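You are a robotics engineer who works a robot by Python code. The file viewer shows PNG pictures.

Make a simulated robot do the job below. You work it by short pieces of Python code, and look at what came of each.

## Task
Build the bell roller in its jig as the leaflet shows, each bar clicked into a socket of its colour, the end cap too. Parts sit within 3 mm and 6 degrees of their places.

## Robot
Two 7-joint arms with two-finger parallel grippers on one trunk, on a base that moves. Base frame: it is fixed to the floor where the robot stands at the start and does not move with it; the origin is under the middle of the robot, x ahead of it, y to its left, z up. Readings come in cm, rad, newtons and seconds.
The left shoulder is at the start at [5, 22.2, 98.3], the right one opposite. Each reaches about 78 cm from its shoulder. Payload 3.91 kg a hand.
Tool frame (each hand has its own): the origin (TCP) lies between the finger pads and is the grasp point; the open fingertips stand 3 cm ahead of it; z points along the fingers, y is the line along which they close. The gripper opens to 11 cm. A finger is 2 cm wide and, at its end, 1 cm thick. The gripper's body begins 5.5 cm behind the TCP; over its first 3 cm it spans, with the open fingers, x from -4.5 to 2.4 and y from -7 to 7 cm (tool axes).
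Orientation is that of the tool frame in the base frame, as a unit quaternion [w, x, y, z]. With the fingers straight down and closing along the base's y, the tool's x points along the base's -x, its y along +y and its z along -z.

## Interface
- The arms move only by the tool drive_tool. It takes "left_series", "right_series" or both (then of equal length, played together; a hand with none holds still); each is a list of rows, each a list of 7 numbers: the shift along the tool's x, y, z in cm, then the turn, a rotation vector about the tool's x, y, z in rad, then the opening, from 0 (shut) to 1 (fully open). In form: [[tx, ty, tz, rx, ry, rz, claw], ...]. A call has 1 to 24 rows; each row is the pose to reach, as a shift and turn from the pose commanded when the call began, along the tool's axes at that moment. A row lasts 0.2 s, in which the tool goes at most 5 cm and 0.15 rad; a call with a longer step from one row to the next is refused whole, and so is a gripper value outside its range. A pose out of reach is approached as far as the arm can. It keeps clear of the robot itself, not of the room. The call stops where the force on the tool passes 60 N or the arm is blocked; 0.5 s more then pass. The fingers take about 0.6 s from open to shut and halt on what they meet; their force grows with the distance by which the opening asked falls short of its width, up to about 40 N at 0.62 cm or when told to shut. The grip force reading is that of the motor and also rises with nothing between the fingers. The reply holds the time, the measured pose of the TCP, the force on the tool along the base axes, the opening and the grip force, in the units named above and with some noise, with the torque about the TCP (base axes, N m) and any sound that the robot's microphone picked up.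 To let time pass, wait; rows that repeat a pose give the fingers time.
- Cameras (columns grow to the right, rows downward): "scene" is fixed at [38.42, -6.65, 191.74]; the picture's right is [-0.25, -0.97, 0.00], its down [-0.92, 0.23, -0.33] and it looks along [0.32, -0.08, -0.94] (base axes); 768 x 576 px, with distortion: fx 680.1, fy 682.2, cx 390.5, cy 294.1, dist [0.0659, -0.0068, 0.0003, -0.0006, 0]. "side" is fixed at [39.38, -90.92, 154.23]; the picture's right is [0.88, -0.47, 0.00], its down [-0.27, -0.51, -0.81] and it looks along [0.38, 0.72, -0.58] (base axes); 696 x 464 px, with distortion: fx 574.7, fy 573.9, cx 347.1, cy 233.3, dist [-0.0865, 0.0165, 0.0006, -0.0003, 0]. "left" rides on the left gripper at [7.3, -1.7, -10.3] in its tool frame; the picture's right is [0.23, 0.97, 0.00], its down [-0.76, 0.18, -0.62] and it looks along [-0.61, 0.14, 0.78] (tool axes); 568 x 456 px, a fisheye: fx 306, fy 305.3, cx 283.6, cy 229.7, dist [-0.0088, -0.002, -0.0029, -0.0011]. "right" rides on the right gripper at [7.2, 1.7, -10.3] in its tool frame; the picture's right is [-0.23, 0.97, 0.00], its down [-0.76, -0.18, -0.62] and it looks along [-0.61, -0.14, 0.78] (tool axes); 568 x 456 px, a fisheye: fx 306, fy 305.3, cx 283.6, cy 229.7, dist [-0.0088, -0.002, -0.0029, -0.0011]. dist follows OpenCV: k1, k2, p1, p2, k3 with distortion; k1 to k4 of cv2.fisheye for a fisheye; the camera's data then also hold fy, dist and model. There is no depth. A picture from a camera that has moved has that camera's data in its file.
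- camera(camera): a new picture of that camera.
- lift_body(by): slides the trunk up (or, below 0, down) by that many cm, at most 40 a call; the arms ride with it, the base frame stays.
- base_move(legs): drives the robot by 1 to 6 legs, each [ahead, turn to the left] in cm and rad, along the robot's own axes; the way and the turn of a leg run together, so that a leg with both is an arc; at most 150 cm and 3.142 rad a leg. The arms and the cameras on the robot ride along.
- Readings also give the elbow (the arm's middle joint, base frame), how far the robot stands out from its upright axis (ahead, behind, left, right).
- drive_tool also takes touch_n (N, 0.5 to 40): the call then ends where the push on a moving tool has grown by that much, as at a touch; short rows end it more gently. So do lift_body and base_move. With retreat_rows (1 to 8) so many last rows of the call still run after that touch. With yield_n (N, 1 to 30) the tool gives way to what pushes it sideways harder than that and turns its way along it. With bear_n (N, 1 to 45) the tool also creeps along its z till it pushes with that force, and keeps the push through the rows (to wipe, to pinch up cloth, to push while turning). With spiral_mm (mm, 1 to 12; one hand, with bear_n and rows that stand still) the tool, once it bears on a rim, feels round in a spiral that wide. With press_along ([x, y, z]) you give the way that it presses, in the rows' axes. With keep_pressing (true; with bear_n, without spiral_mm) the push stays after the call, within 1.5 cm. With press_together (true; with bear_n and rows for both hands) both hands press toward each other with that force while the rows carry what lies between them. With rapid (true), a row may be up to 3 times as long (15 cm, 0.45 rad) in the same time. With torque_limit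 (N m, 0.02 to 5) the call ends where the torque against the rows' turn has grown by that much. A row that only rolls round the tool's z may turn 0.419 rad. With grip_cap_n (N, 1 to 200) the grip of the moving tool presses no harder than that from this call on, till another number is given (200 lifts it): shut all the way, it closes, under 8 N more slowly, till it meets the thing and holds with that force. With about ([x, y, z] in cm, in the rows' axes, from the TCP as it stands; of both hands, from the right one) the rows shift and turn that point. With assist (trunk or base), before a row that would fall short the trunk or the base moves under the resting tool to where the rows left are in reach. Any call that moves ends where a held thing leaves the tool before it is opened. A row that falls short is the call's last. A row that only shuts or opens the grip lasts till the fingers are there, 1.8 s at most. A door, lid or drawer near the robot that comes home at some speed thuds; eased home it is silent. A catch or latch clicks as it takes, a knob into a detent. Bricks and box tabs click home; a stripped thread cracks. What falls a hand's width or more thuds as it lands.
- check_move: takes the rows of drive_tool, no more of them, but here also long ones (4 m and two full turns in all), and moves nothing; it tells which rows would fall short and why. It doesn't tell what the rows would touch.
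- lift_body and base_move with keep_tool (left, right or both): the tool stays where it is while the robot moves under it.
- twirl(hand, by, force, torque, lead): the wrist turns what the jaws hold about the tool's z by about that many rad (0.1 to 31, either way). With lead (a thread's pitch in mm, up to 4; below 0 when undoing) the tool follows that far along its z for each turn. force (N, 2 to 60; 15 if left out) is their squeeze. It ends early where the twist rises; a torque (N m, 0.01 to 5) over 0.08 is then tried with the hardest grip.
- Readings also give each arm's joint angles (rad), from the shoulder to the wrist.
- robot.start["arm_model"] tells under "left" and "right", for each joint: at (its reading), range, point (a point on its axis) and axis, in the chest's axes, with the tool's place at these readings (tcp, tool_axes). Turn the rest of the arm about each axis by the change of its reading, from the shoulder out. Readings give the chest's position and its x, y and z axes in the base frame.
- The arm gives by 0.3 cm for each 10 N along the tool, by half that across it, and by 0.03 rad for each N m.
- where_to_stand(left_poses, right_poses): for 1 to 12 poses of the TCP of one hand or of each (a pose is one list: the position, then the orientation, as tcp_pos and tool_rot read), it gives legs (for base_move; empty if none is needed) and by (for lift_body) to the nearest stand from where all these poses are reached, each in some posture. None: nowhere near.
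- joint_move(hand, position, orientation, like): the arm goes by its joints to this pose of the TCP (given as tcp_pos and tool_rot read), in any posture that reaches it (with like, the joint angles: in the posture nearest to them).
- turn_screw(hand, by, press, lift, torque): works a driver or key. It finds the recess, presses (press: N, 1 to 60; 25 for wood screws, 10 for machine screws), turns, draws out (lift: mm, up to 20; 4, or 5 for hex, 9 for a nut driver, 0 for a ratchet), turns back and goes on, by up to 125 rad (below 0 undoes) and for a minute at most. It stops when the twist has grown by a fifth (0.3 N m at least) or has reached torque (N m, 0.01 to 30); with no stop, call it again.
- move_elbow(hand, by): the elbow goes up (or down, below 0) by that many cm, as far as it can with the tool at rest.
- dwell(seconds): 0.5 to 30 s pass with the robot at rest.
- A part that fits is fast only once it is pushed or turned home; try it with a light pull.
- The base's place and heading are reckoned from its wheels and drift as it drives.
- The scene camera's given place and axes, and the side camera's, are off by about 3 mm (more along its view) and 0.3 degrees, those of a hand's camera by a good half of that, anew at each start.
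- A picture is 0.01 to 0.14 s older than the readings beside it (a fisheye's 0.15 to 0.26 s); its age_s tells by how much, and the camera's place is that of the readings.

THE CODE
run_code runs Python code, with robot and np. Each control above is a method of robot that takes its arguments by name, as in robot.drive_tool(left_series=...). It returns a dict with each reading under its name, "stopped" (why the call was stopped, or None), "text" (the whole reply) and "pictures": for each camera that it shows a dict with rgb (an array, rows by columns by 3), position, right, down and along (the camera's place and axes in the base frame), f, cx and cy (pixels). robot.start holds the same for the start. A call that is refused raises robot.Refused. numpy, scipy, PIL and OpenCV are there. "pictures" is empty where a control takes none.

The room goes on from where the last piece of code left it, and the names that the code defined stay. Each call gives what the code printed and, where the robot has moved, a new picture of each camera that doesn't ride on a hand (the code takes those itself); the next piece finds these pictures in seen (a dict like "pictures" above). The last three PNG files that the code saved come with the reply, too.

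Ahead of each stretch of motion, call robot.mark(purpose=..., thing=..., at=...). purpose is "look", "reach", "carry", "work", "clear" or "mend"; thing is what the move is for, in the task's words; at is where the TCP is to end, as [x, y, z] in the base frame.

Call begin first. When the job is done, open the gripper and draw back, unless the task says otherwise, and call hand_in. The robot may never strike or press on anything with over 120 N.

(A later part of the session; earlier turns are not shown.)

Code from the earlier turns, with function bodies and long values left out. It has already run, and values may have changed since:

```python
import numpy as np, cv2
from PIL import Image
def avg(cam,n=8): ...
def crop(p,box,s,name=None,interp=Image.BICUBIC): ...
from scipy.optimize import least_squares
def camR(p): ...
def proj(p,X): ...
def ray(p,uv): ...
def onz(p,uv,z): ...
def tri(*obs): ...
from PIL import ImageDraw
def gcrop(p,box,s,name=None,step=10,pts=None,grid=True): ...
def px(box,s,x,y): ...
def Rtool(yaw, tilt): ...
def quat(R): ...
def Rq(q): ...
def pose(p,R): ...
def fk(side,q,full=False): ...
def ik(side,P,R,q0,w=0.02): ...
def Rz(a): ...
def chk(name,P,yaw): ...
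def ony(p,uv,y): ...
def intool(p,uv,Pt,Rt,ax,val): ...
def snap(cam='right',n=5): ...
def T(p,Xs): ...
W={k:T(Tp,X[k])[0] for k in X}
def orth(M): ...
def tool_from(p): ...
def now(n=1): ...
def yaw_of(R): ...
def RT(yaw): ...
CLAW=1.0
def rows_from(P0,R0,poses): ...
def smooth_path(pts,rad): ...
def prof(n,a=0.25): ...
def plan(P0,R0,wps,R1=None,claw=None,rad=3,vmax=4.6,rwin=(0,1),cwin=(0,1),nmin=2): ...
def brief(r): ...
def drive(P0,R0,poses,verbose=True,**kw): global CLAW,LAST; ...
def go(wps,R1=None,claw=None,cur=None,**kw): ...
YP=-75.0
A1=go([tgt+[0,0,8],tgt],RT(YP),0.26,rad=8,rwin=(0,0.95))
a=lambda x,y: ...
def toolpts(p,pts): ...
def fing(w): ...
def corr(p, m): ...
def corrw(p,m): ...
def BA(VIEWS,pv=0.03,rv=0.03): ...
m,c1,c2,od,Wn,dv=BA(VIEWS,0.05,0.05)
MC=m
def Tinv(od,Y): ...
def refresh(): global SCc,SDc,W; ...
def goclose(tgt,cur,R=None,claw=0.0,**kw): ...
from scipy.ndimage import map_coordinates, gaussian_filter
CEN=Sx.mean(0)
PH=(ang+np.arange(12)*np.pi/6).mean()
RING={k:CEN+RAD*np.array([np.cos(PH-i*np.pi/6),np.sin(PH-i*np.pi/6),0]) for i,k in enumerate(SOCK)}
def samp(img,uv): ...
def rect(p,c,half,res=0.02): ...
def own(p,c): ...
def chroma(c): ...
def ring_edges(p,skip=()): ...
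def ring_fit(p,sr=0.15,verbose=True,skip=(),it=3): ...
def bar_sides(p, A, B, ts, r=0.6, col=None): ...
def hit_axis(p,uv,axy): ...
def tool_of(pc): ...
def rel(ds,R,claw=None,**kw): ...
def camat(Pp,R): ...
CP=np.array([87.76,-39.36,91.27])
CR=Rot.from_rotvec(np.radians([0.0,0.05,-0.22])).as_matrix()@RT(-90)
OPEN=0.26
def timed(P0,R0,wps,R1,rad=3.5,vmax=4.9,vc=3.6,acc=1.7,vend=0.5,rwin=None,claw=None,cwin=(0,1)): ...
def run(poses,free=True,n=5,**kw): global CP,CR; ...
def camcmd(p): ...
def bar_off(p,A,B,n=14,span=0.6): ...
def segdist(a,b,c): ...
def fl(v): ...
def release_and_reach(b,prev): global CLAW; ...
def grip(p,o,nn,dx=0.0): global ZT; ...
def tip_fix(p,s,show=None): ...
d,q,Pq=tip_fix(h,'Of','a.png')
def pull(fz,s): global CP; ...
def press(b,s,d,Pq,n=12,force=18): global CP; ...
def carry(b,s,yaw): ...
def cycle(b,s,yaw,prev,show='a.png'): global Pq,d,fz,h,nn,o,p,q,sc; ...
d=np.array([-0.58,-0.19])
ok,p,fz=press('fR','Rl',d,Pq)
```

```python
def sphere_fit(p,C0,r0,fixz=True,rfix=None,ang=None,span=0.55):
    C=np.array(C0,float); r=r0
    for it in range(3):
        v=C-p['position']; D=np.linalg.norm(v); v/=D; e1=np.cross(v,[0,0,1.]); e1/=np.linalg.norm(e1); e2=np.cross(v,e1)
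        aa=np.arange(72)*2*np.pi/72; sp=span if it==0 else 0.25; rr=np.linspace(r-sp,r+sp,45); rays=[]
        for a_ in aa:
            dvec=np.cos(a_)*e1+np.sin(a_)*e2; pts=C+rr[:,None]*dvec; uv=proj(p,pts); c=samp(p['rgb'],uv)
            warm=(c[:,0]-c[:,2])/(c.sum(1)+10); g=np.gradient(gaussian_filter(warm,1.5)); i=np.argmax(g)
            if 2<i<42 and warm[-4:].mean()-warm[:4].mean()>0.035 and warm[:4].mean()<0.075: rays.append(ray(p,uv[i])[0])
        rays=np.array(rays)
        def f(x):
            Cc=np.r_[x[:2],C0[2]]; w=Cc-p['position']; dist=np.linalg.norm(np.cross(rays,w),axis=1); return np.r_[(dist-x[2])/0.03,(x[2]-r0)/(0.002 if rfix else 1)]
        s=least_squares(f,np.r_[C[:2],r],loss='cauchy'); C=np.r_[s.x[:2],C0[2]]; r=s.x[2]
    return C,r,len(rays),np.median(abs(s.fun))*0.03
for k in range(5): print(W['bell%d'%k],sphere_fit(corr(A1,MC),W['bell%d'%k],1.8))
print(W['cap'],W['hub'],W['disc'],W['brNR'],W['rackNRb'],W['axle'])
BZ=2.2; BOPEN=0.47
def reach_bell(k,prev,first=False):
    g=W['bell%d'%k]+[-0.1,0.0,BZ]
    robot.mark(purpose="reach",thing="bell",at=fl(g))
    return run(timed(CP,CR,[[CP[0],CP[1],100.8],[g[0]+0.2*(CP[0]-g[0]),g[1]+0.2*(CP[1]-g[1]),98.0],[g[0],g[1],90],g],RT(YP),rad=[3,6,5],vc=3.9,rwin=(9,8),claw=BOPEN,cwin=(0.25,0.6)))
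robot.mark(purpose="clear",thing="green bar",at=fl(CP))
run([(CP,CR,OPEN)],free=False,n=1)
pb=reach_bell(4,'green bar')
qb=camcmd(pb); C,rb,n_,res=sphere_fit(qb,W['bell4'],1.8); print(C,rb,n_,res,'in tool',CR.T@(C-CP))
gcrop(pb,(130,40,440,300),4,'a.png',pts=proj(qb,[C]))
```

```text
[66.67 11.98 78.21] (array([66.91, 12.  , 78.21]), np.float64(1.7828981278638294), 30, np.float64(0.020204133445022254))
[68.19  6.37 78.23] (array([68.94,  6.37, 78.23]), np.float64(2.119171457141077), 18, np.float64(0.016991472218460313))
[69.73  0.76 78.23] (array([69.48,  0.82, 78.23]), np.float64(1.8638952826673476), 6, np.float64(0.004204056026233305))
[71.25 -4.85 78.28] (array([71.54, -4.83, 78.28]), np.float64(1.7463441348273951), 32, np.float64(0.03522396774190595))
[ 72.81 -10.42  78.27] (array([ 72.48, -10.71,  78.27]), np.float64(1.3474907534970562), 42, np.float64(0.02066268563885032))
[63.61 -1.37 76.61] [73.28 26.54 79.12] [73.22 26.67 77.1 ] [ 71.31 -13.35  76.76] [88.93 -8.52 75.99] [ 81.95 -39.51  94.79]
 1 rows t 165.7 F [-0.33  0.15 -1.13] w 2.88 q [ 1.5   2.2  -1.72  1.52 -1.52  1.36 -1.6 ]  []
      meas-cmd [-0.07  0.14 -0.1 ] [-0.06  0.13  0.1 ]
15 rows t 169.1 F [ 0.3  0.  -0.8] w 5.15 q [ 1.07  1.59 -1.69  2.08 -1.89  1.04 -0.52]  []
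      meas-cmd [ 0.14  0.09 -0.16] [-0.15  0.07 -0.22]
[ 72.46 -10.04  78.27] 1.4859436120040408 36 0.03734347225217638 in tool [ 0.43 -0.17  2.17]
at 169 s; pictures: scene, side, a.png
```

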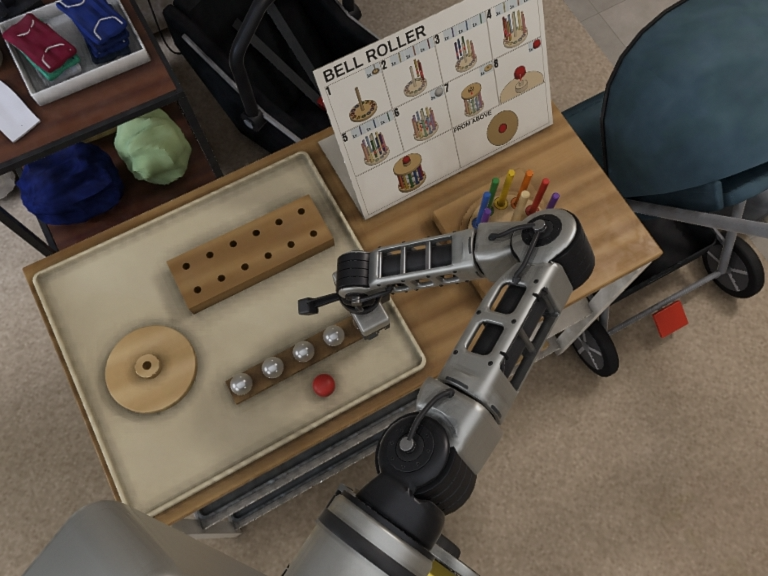

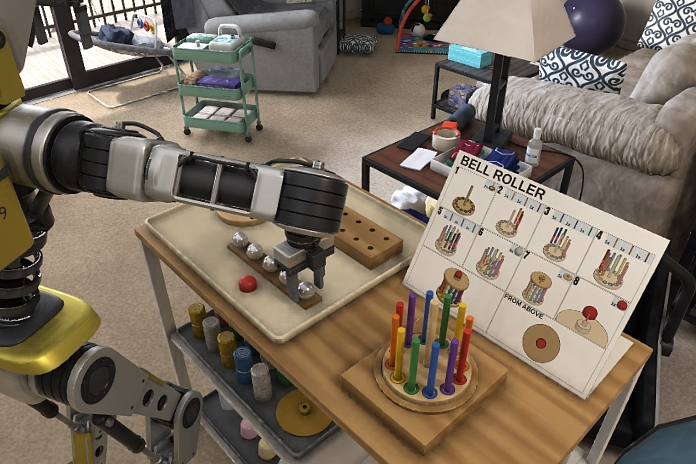

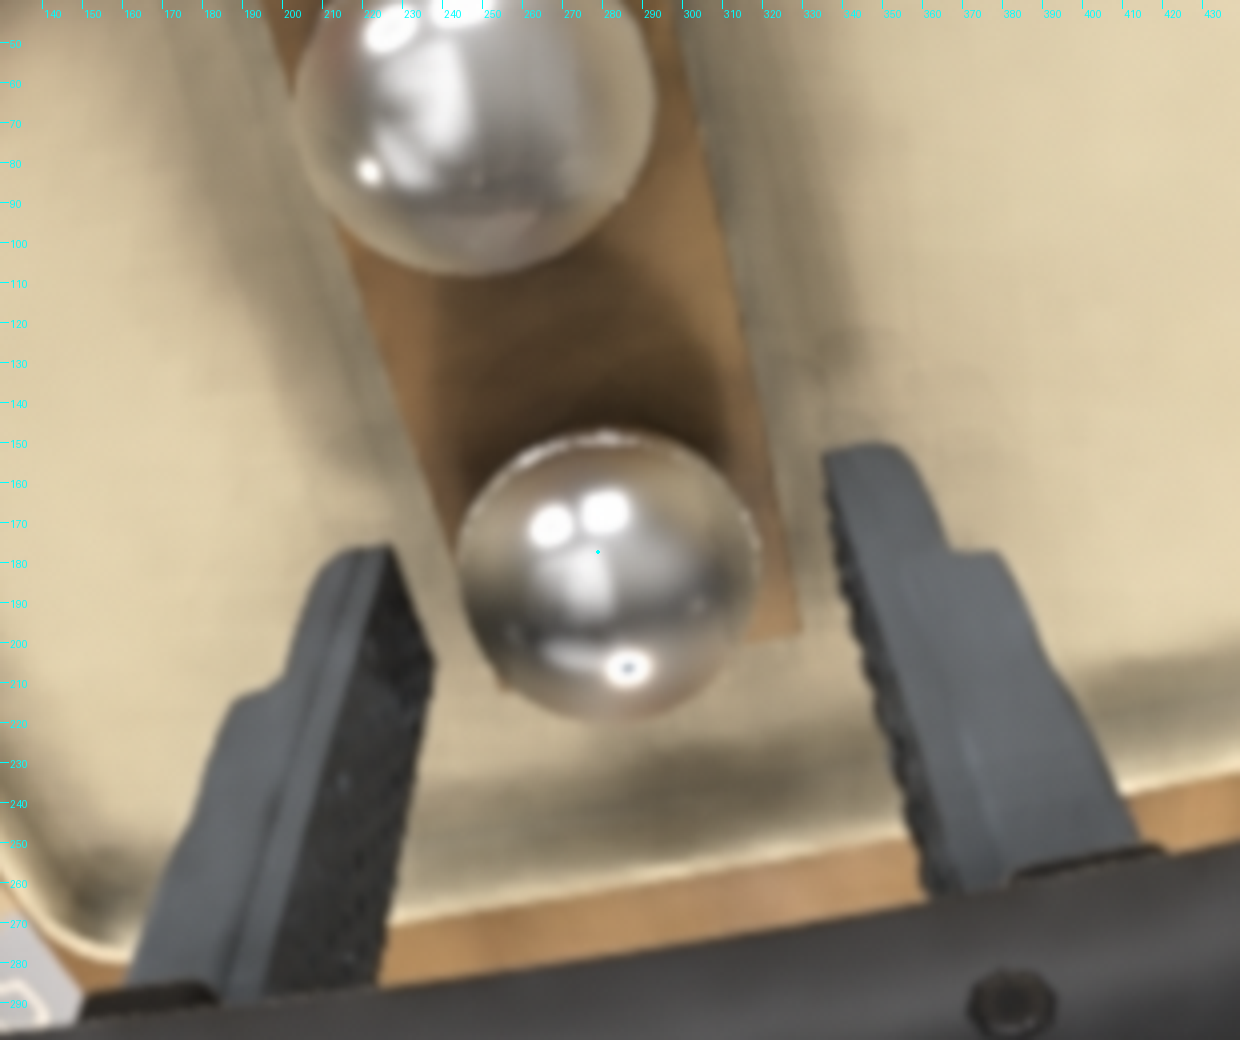

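```python
def gradimg(p):
    if 'g' not in p:
        c=np.log(p['rgb']+15); gy=gaussian_filter(c,(1,1,0),order=(1,0,0)); gx=gaussian_filter(c,(1,1,0),order=(0,1,0)); p['g']=(gx,gy)
    return p['g']
def edge_score(p,uv,cap=0.06):
    gx,gy=gradimg(p); t=np.roll(uv,-1,0)-np.roll(uv,1,0); n=np.c_[t[:,1],-t[:,0]]; n/=np.linalg.norm(n,axis=1)[:,None]
    s=lambda g:np.stack([map_coordinates(g[...,c],[uv[:,1],uv[:,0]],order=1,mode='nearest') for c in range(3)],1)
    a,b=s(gx),s(gy); e=np.linalg.norm(a*n[:,:1]+b*n[:,1:],axis=1)-np.linalg.norm(-a*n[:,1:]+b*n[:,:1],axis=1)
    return np.tanh(e/cap).mean()
AA=np.arange(64)*2*np.pi/64
def sil(p,C,r):
    v=C-p['position']; D=np.linalg.norm(v); v=v/D; e1=np.cross(v,[0,1.,0.01]); e1/=np.linalg.norm(e1); e2=np.cross(v,e1); k=r/np.sqrt(1-(r/D)**2)
    return proj(p,C+k*(np.outer(np.cos(AA),e1)+np.outer(np.sin(AA),e2)))
def circ(p,C,r): return proj(p,C+r*np.c_[np.cos(AA),np.sin(AA),0*AA])
def find(p,C0,rs,span=0.6,shape=sil):
    best=(-9,)
    for st,sp in((0.06,span),(0.02,0.08)):
        g=np.arange(-sp,sp+1e-9,st); c0=np.array(C0,float) if best[0]==-9 else best[1]
        for r in rs:
            for dx in g:
                for dy in g:
                    C=c0+[dx,dy,0]; s=edge_score(p,shape(p,C,r))
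                    if s>best[0]: best=(s,C,r)
    return best
s_,C,rb=find(qb,W['bell4'],[1.7,1.75,1.8,1.85]); print(s_,C,rb,'in tool',CR.T@(C-CP))
gcrop(pb,(130,40,440,300),4,'a.png',pts=sil(qb,C,rb))
```

```text
0.8206586866772916 [ 72.61 -10.3   78.27] 1.8 in tool [ 0.13 -0.1   2.17]
at 169 s; pictures: a.png
```

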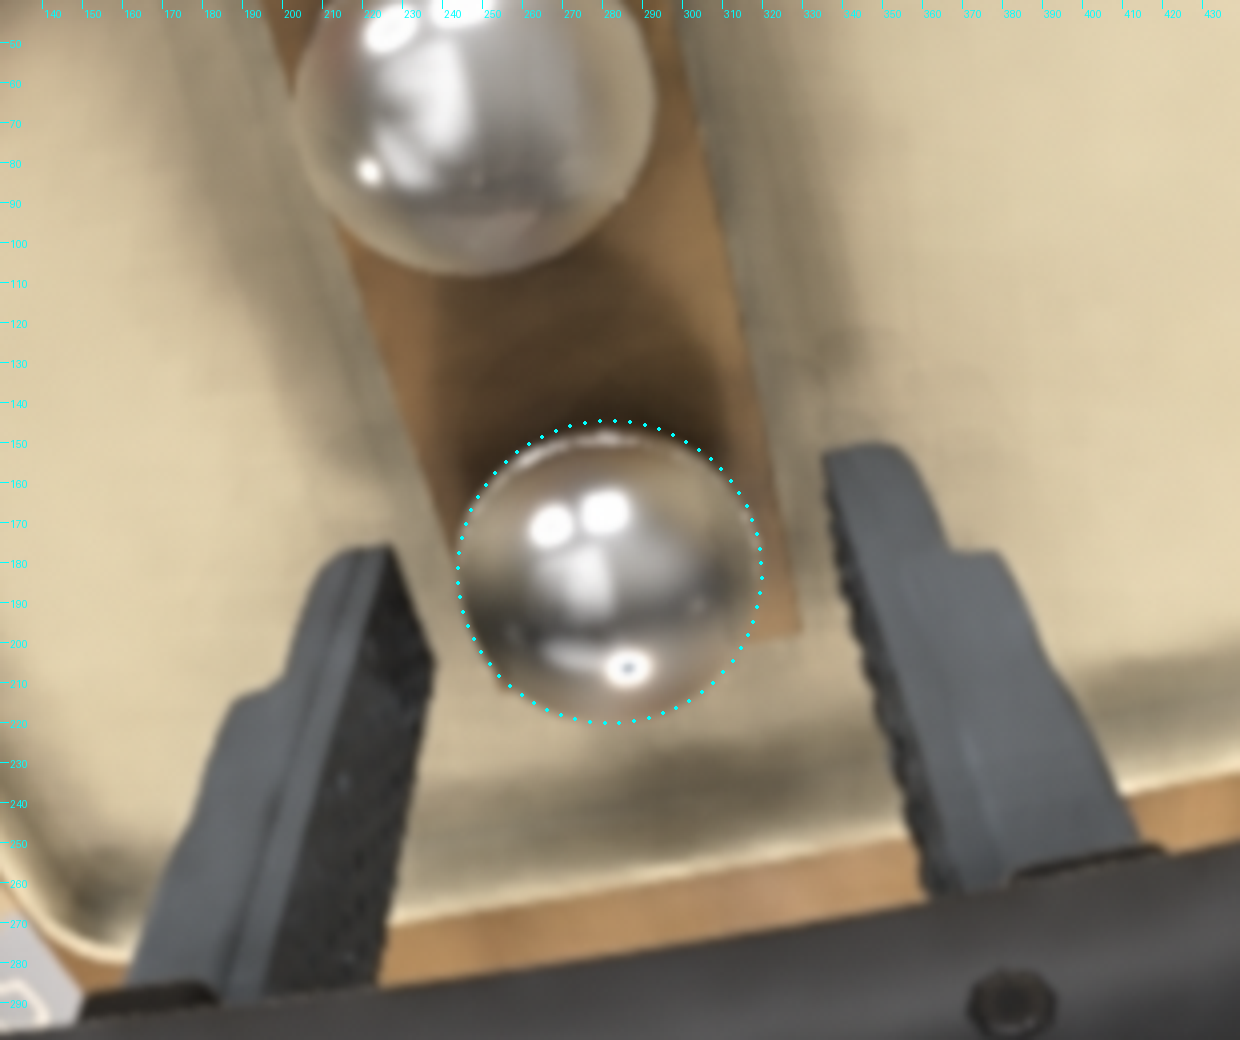

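```python
RB=1.78; RDROP=2.92
def grip_bell(C):
    dlt=C-CP; dlt[2]=0; t=CP+dlt if np.linalg.norm(dlt)>0.07 else CP
    ps=([(t,CR,CLAW)] if t is not CP else [])+[(t,CR,0.0)]
    p=run(ps,free=False,n=3,grip_cap_n=15); print('   grip',p['r']['right_grip_force']); assert 3.1<p['r']['right_gripper_width']<3.8
    return p
def spot(th): return CEN+RDROP*np.array([np.cos(np.radians(th)+PH),np.sin(np.radians(th)+PH),0])
def carry_bell(th,yaw):
    S=spot(th); robot.mark(purpose="carry",thing="bell",at=fl([S[0],S[1],89.9]))
    a_=np.array([CP[0],CP[1],90.0]); e=np.array([S[0],S[1],100.0]); mid=a_+0.4*(e-a_); mid[2]=100.0
    return run(timed(CP,CR,[a_,mid,e],RT(yaw),rad=[5,6],vc=4.2,rwin=(4,1.5)))
def bell_fix(p,th,show=None):
    q=ring_fit(corr(p,MC)); Pq,Rr=tool_of(q); s_,C,_=find(q,Pq+Rr@[0,0,BZ+0.15],[RB],span=0.42)
    S=spot(th); d=S[:2]-0.5*(C[:2]+Pq[:2]); print('   bell in hand',Rr.T@(C-Pq),'score %.2f'%s_,'tcp',Pq,'corr',d)
    if show: gcrop(q,(120,0,450,290),3.5,show,step=20,pts=np.vstack([sil(q,C,RB)[::2],proj(q,list(RING.values()))]))
    return d,q,Pq
C[:2]+=-0.05*CR[:2,0]
grip_bell(C.copy())
h=carry_bell(-90,-90); d,q,Pq=bell_fix(h,-90,'a.png')
```

```text
2 rows t 171.2 F [ 0.3 -0.2  0.8] w 3.48 q [ 1.07  1.59 -1.68  2.09 -1.89  1.04 -0.51]  []
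      meas-cmd [0.   0.12 0.09] [ 0.32 -0.09 -0.16]
   grip 12.2
13 rows t 174.2 F [-0.5 -0.3 -0.4] w 3.48 q [ 1.38  2.06 -1.4   1.3  -1.48  1.59 -1.59]  []
      meas-cmd [ 0.05 -0.21 -0.14] [ 0.32 -0.08  0.26]
   ring: n 296 [21 30 29 30 17 17 19 24 29 25 27 28] rms 0.013 d [0.1  0.28 0.03] [ 0.01 -0.07  0.06]
   bell in hand [-0.22 -0.06  2.35] score 0.66 tcp [ 82.21 -42.39  99.91] corr [-0.11  0.1 ]
at 174 s; pictures: scene, side, a.png
```

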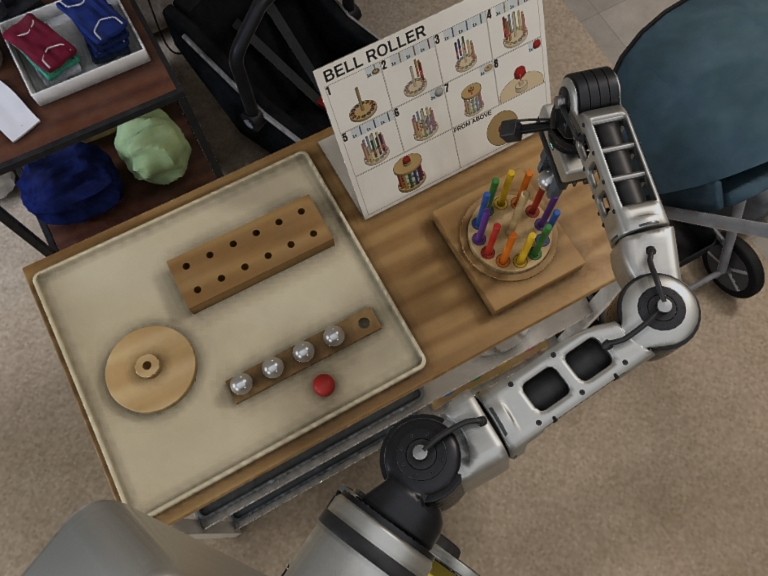

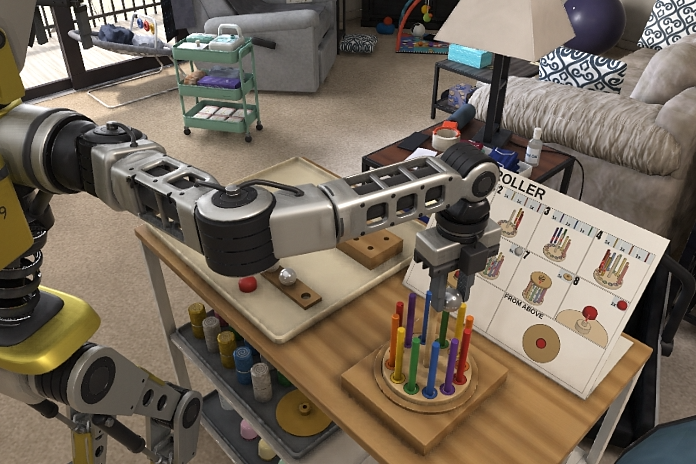

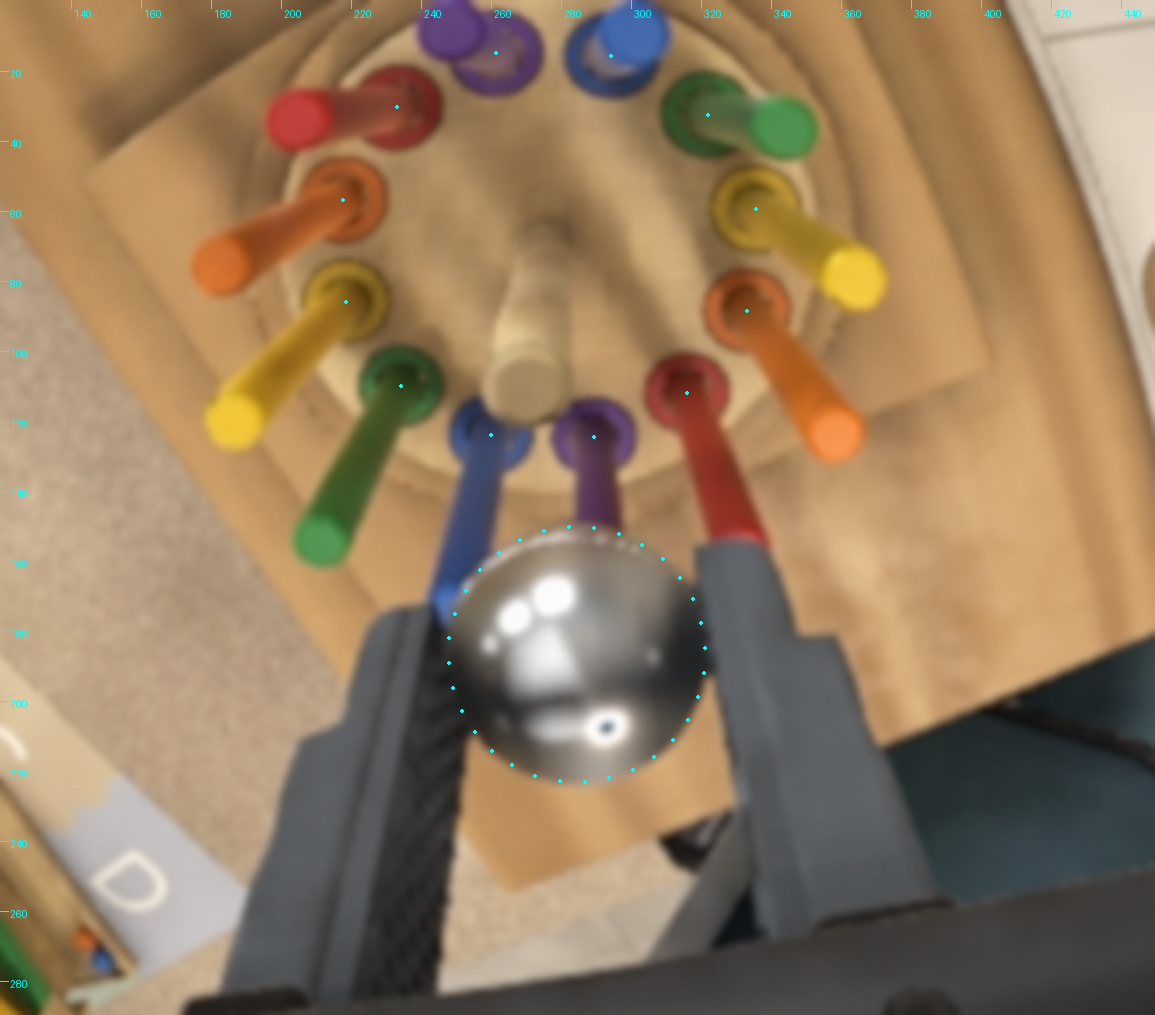

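```python
s_,Ct,rt=max((find(q,np.r_[CEN[:2],z],[0.6,0.65,0.7],span=0.12,shape=circ) for z in (94.6,94.8,95.0)),key=lambda t:t[0]); print('axle top',s_,Ct,rt,hit_axis(q,px((120,0),3.5,526,387),CEN[:2]))
def lower_bell(d,Pq,z=89.85):
    t=CP+[d[0],d[1],0]; dz=z-Pq[2]
    ps=timed(CP,CR,[t+[0,0,-0.8],t+[0,0,dz]],CR,rad=0.7,vmax=2.6,vc=1.0,acc=0.9,vend=0.3)
    return run(ps,free=False,n=3)
def drop():
    robot.mark(purpose="clear",thing="bell",at=fl(CP))
    return run([(CP,CR,0.39),(CP,CR,0.39)],free=False,n=3)
pl=lower_bell(d,Pq); gcrop(pl,(100,0,470,300),3,'a.png',step=20)
assert np.linalg.norm(pl['r']['right_force'])<3
pd=drop(); gcrop(pd,(100,0,470,300),3,'b.png',step=20)
```

```text
axle top 0.5494982457977979 [ 82.   -39.59  94.6 ] 0.6 (np.float64(94.64632171657803), np.float64(16.177208424724466))
 7 rows t 176.0 F [ 0.6 -0.5 -0.1] w 3.48 q [ 1.45  2.02 -1.77  1.3  -1.43  1.29 -1.57]  []
      meas-cmd [-0.05  0.09  0.02] [ 0.2  -0.15 -0.23]
 2 rows t 176.7 F [0.08 0.06 0.16] w 4.27 q [ 1.45  2.02 -1.77  1.3  -1.43  1.29 -1.57]  []
      meas-cmd [-0.04  0.08  0.01] [ 0.25 -0.2  -0.23]
at 177 s; pictures: scene, side, a.png, b.png
```

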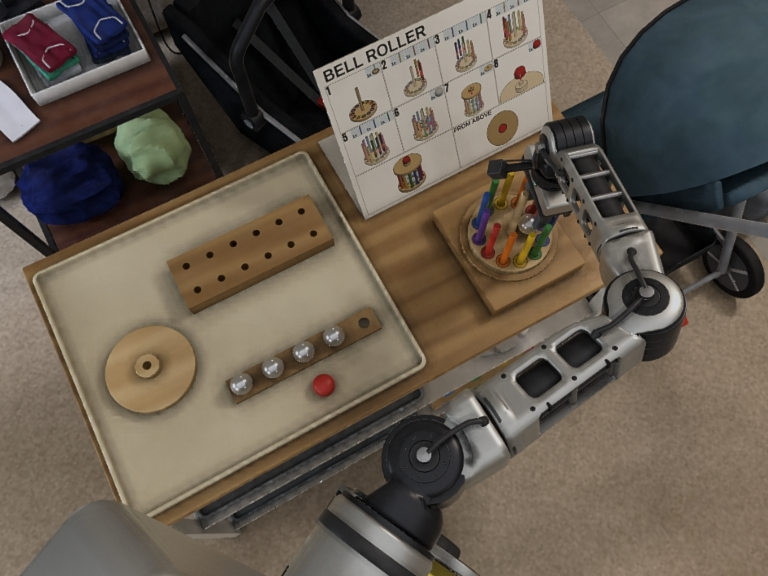

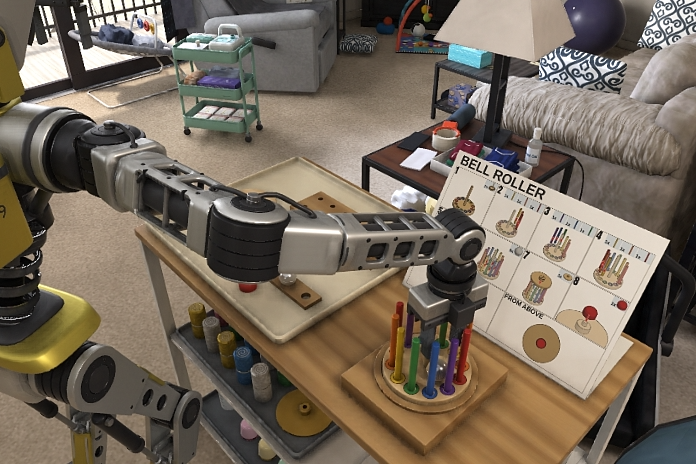

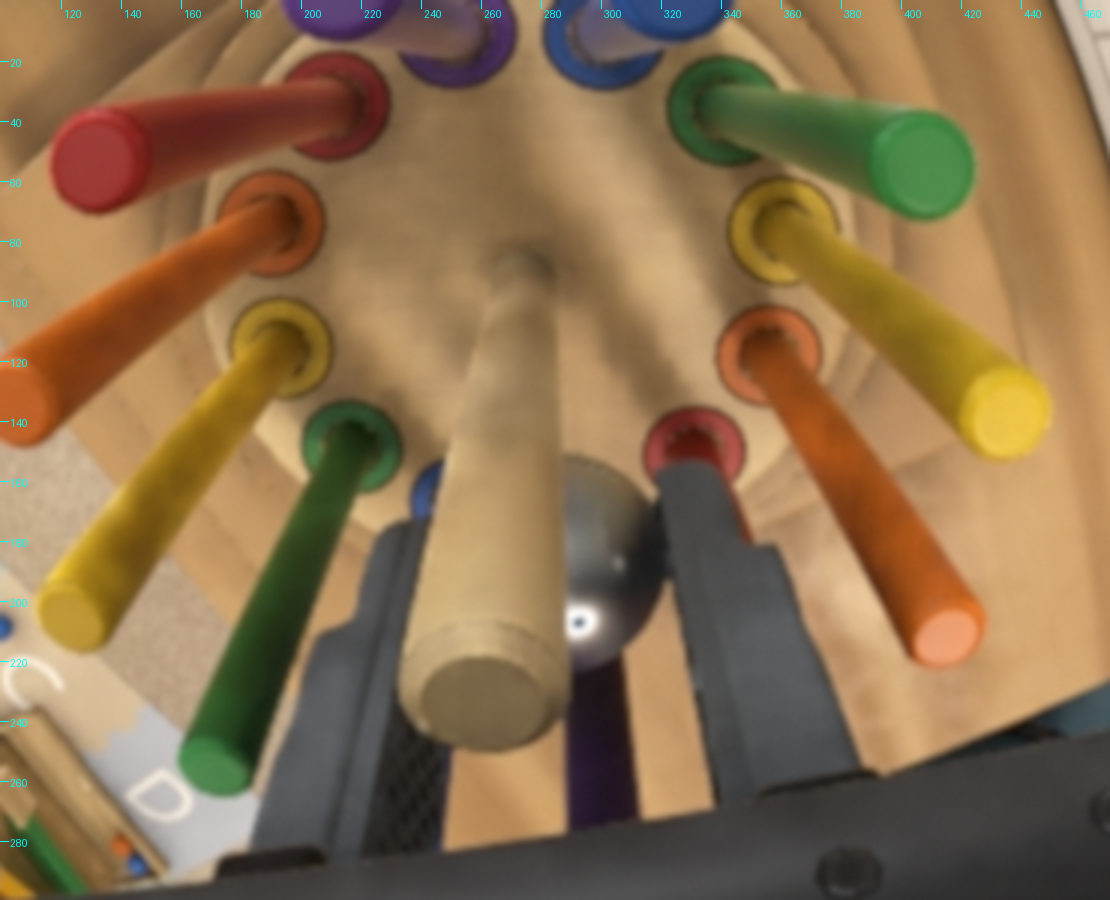

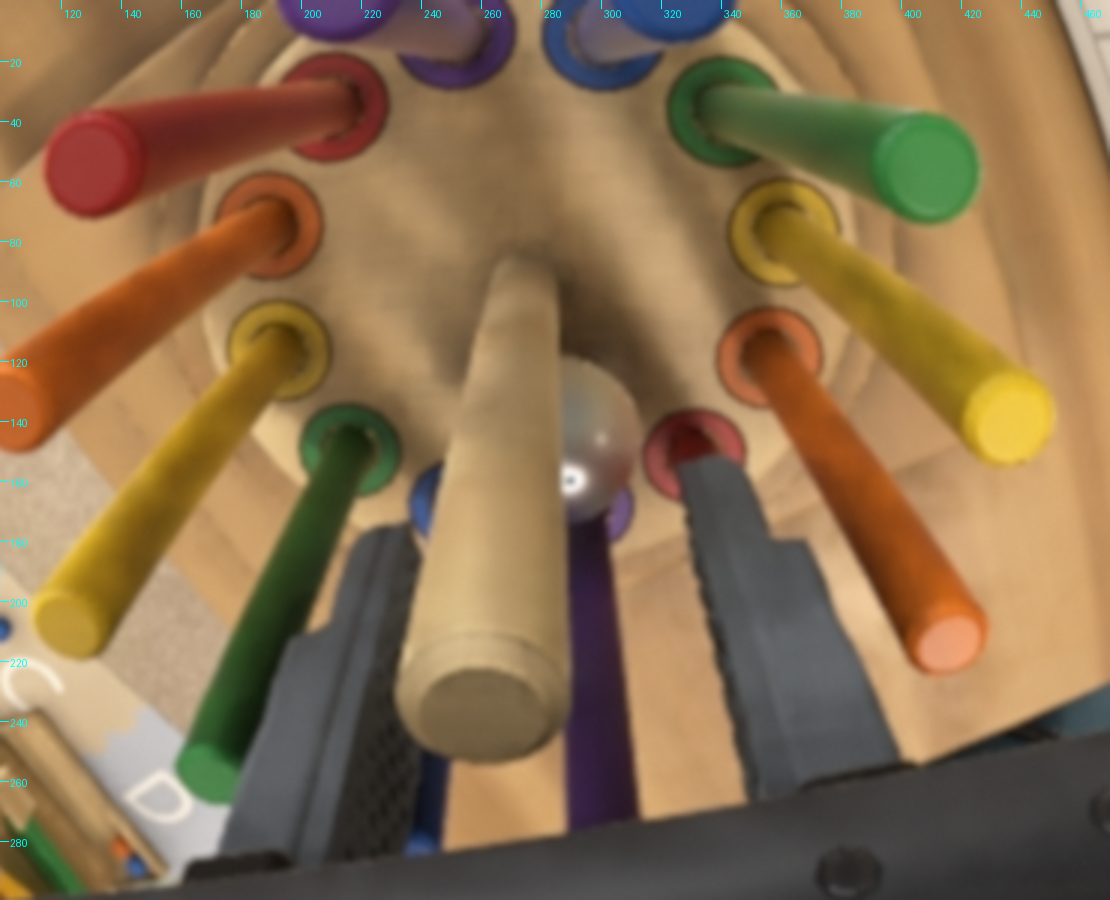

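```python
def reach_bell(k):
    g=W['bell%d'%k]+[-0.15,0.05,BZ]
    robot.mark(purpose="reach",thing="bell",at=fl(g))
    return run(timed(CP,CR,[[CP[0],CP[1],101.0],[g[0]+0.25*(CP[0]-g[0]),g[1]+0.25*(CP[1]-g[1]),98.0],[g[0],g[1],90],g],RT(YP),rad=[3,6,5],vc=3.9,rwin=(10,8),claw=BOPEN,cwin=(0.25,0.6)))
def cage_view(p,name=None):
    q=ring_fit(p,verbose=False); im=rect(q,CEN+[0,0,RB],7,0.02); im=Image.fromarray(im.clip(0,255).astype(np.uint8)); dr=ImageDraw.Draw(im)
    for th in range(-180,180,30):
        x,y=350-np.sin(np.radians(th))*3.2/0.02,350-np.cos(np.radians(th))*3.2/0.02; dr.ellipse([x-2,y-2,x+2,y+2],fill=(0,255,255)); dr.text((x+4,y),str(th),fill=(0,255,255))
    if name: im.save(name)
    return im
def fetch_bell(k,th,yaw):
    global pb,h,d,q,Pq
    print('== bell',k,th)
    pb=reach_bell(k); assert not pb['r']['stopped']
    sc_=snap('scene',3); CV=cage_view(own(sc_,c1))
    qb=camcmd(pb); s_,C,_=find(qb,W['bell%d'%k],[RB],span=0.72); print('   bell',C,'score %.2f'%s_,CR.T@(C-CP)); assert s_>0.55
    grip_bell(C.copy())
    h=carry_bell(th,yaw); assert not h['r']['stopped']
    d,q,Pq=bell_fix(h,th); HV=cage_view(corr(h,MC))
    Wd=Image.new('RGB',(1402,701)); Wd.paste(CV,(0,0)); Wd.paste(HV,(701,0)); Wd.save('a.png')
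    assert np.linalg.norm(d)<0.7
def put_bell():
    global pl,pd
    pl=lower_bell(d,Pq); assert np.linalg.norm(pl['r']['right_force'])<3 and not pl['r']['stopped']
    pd=drop(); cage_view(corr(pd,MC),'b.png')
fetch_bell(3,-30,-30)
```

```text
== bell 3 -30
17 rows t 180.5 F [ 0.5 -0.2 -1. ] w 5.16 q [ 1.14  1.42 -1.72  2.1  -1.94  1.12 -0.33]  []
      meas-cmd [-0.07  0.4  -0.08] [ 0.03  0.08 -0.01]
   bell [71.07 -4.91 78.28] score 0.82 [-0.18 -0.06  2.18]
 2 rows t 182.6 F [-0.2  0.   0.2] w 3.48 q [ 1.14  1.43 -1.72  2.1  -1.94  1.12 -0.34]  []
      meas-cmd [0.09 0.16 0.01] [ 0.11  0.   -0.02]
   grip 12.0
14 rows t 185.8 F [ 0.2 -0.6  0.4] w 3.48 q [ 1.36  1.96 -1.37  1.23 -1.5   1.61 -2.6 ]  []
      meas-cmd [ 0.06 -0.05 -0.11] [-0.05  0.17 -0.08]
   ring: n 233 [19 25  4 19 18 12 13 18 25 29 25 26] rms 0.014 d [-0.19  0.22 -0.07] [ 0.11 -0.05  0.06]
   bell in hand [-0.07 -0.05  2.35] score 0.66 tcp [ 84.46 -40.76  99.89] corr [ 0.12 -0.11]
at 186 s; pictures: scene, side, a.png
```

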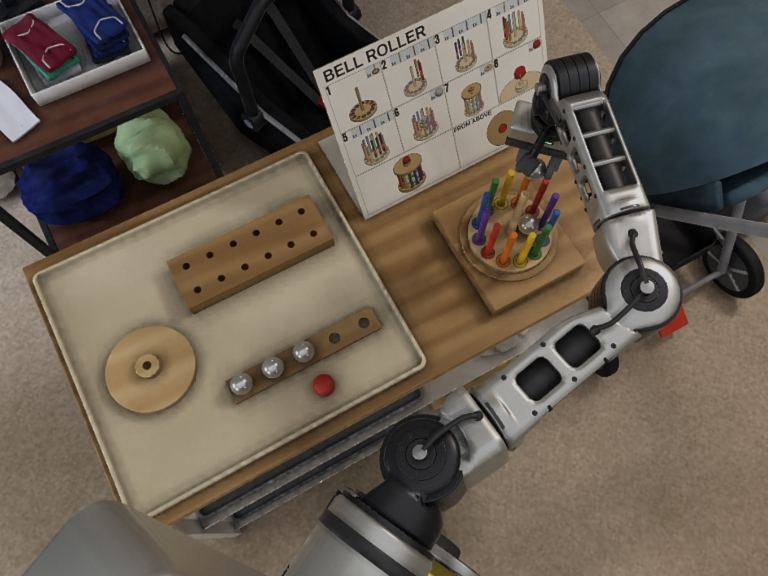

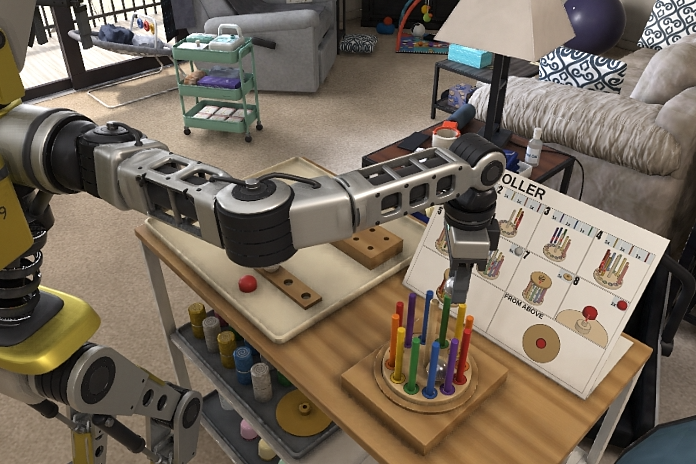

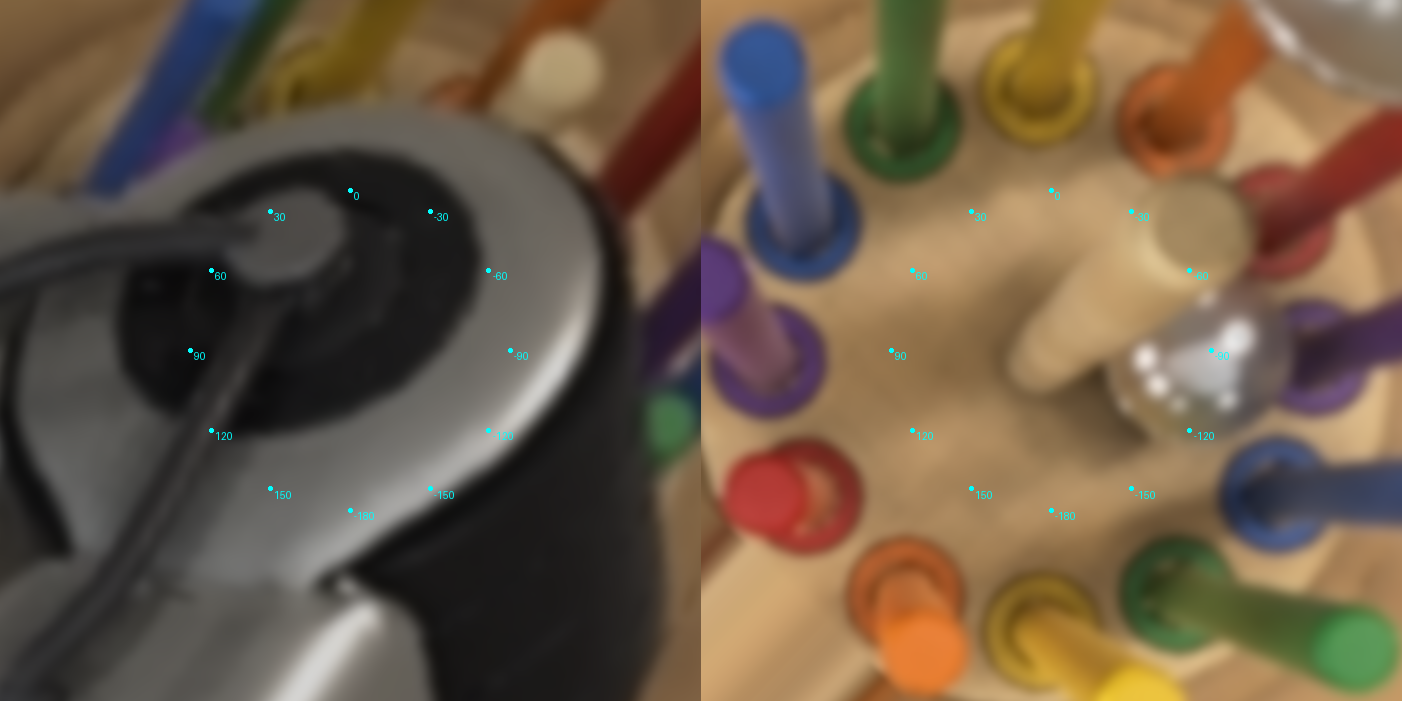

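```python
put_bell()
```

```text
7 rows t 187.5 F [-0.1 -0.1 -0.4] w 3.48 q [ 1.41  1.92 -1.74  1.21 -1.4   1.29 -2.62]  []
      meas-cmd [-0.1   0.06 -0.05] [-0.02  0.18 -0.06]
 2 rows t 188.3 F [-0.2   0.    0.11] w 4.24 q [ 1.41  1.92 -1.74  1.21 -1.4   1.3  -2.62]  []
      meas-cmd [-0.1   0.08 -0.02] [ 0.02  0.09 -0.05]
at 189 s; pictures: scene, side, b.png
```

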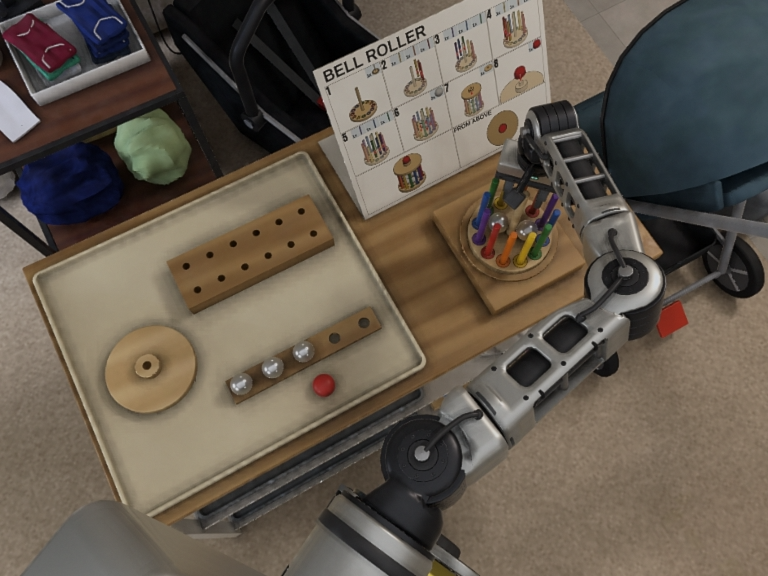

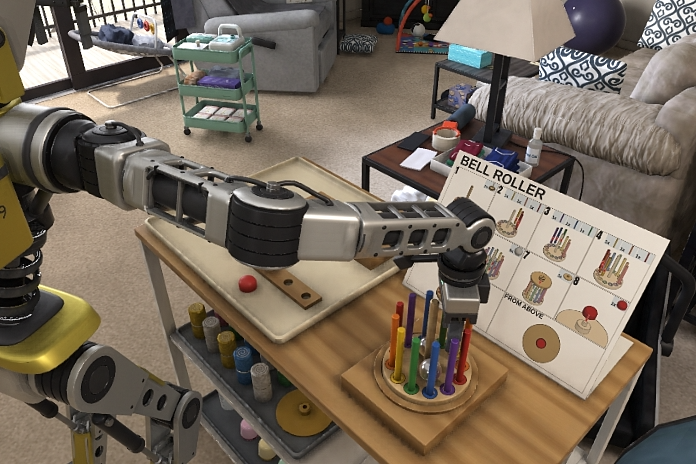

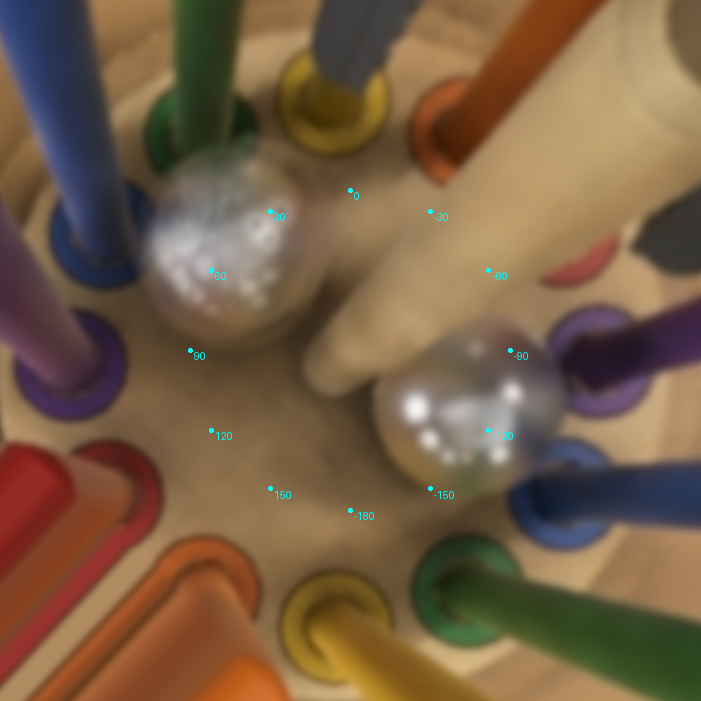

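```python
pd=now(3); cage_view(corr(pd,MC),'b.png')
```

```text
at 189 s; pictures: b.png
```

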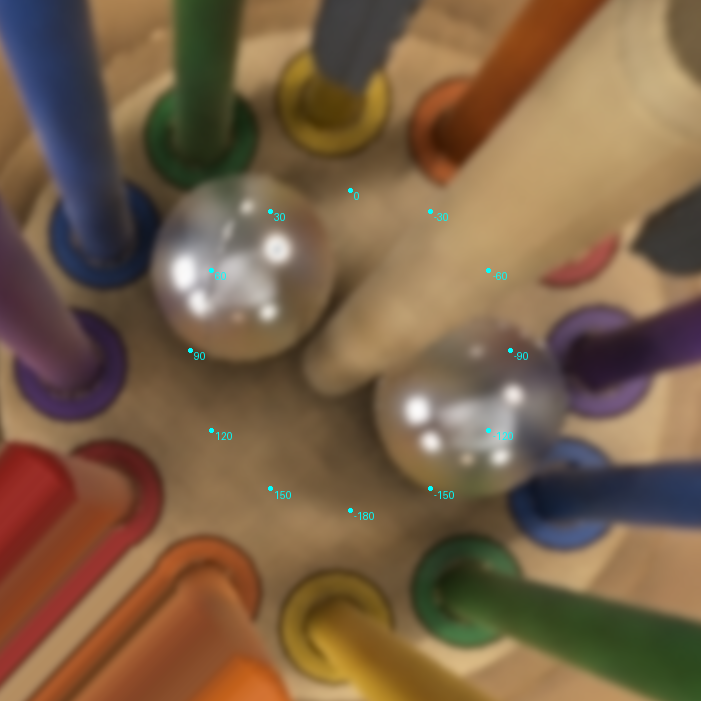

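```python
def put_bell(z=89.85):
    global pl,pd
    pl=lower_bell(d,Pq,z); assert np.linalg.norm(pl['r']['right_force'])<3 and not pl['r']['stopped']
    pd=drop(); now(8); pd=now(2); cage_view(corr(pd,MC),'b.png')
fetch_bell(2,120,-60)
put_bell(90.1)
```

```text
== bell 2 120
18 rows t 192.8 F [ 0.3 -0.6  0.8] w 5.14 q [ 1.09  1.24 -1.62  2.09 -1.97  1.22 -0.18]  []
      meas-cmd [-0.17  0.15  0.02] [0.05 0.03 0.  ]
   bell [69.77  0.6  78.23] score 0.80 [-0.29  0.15  2.2 ]
 2 rows t 194.8 F [ 0.1  0.6 -0.1] w 3.48 q [ 1.09  1.25 -1.62  2.08 -1.97  1.21 -0.19]  []
      meas-cmd [-0.09  0.12 -0.03] [ 0.06  0.04 -0.04]
   grip 12.1
14 rows t 198.0 F [-0.3  0.6  0. ] w 3.48 q [ 1.4   2.1  -1.4   1.56 -1.48  1.59 -1.89]  []
      meas-cmd [-0.03 -0.02 -0.11] [ 0.23 -0.03 -0.17]
   ring: n 123 [12  0  0  0  0  1 10 23 31 28 18  0] rms 0.012 d [-0.01  0.27 -0.1 ] [ 0.02 -0.04  0.09]
   bell in hand [ 0.05 -0.09  2.35] score 0.72 tcp [ 80.51 -36.68  99.83] corr [ 0.12 -0.27]
 7 rows t 199.9 F [-0.4  0.6 -0.3] w 3.48 q [ 1.45  2.06 -1.73  1.53 -1.49  1.3  -1.9 ]  []
      meas-cmd [-0.04 -0.06  0.02] [ 0.22 -0.03 -0.2 ]
 2 rows t 200.6 F [ 0.28 -0.17 -0.03] w 4.29 q [ 1.45  2.06 -1.73  1.53 -1.49  1.3  -1.91]  []
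      meas-cmd [-0.04 -0.08  0.01] [ 0.17 -0.04  0.24]
at 201 s; pictures: scene, side, a.png, b.png
```

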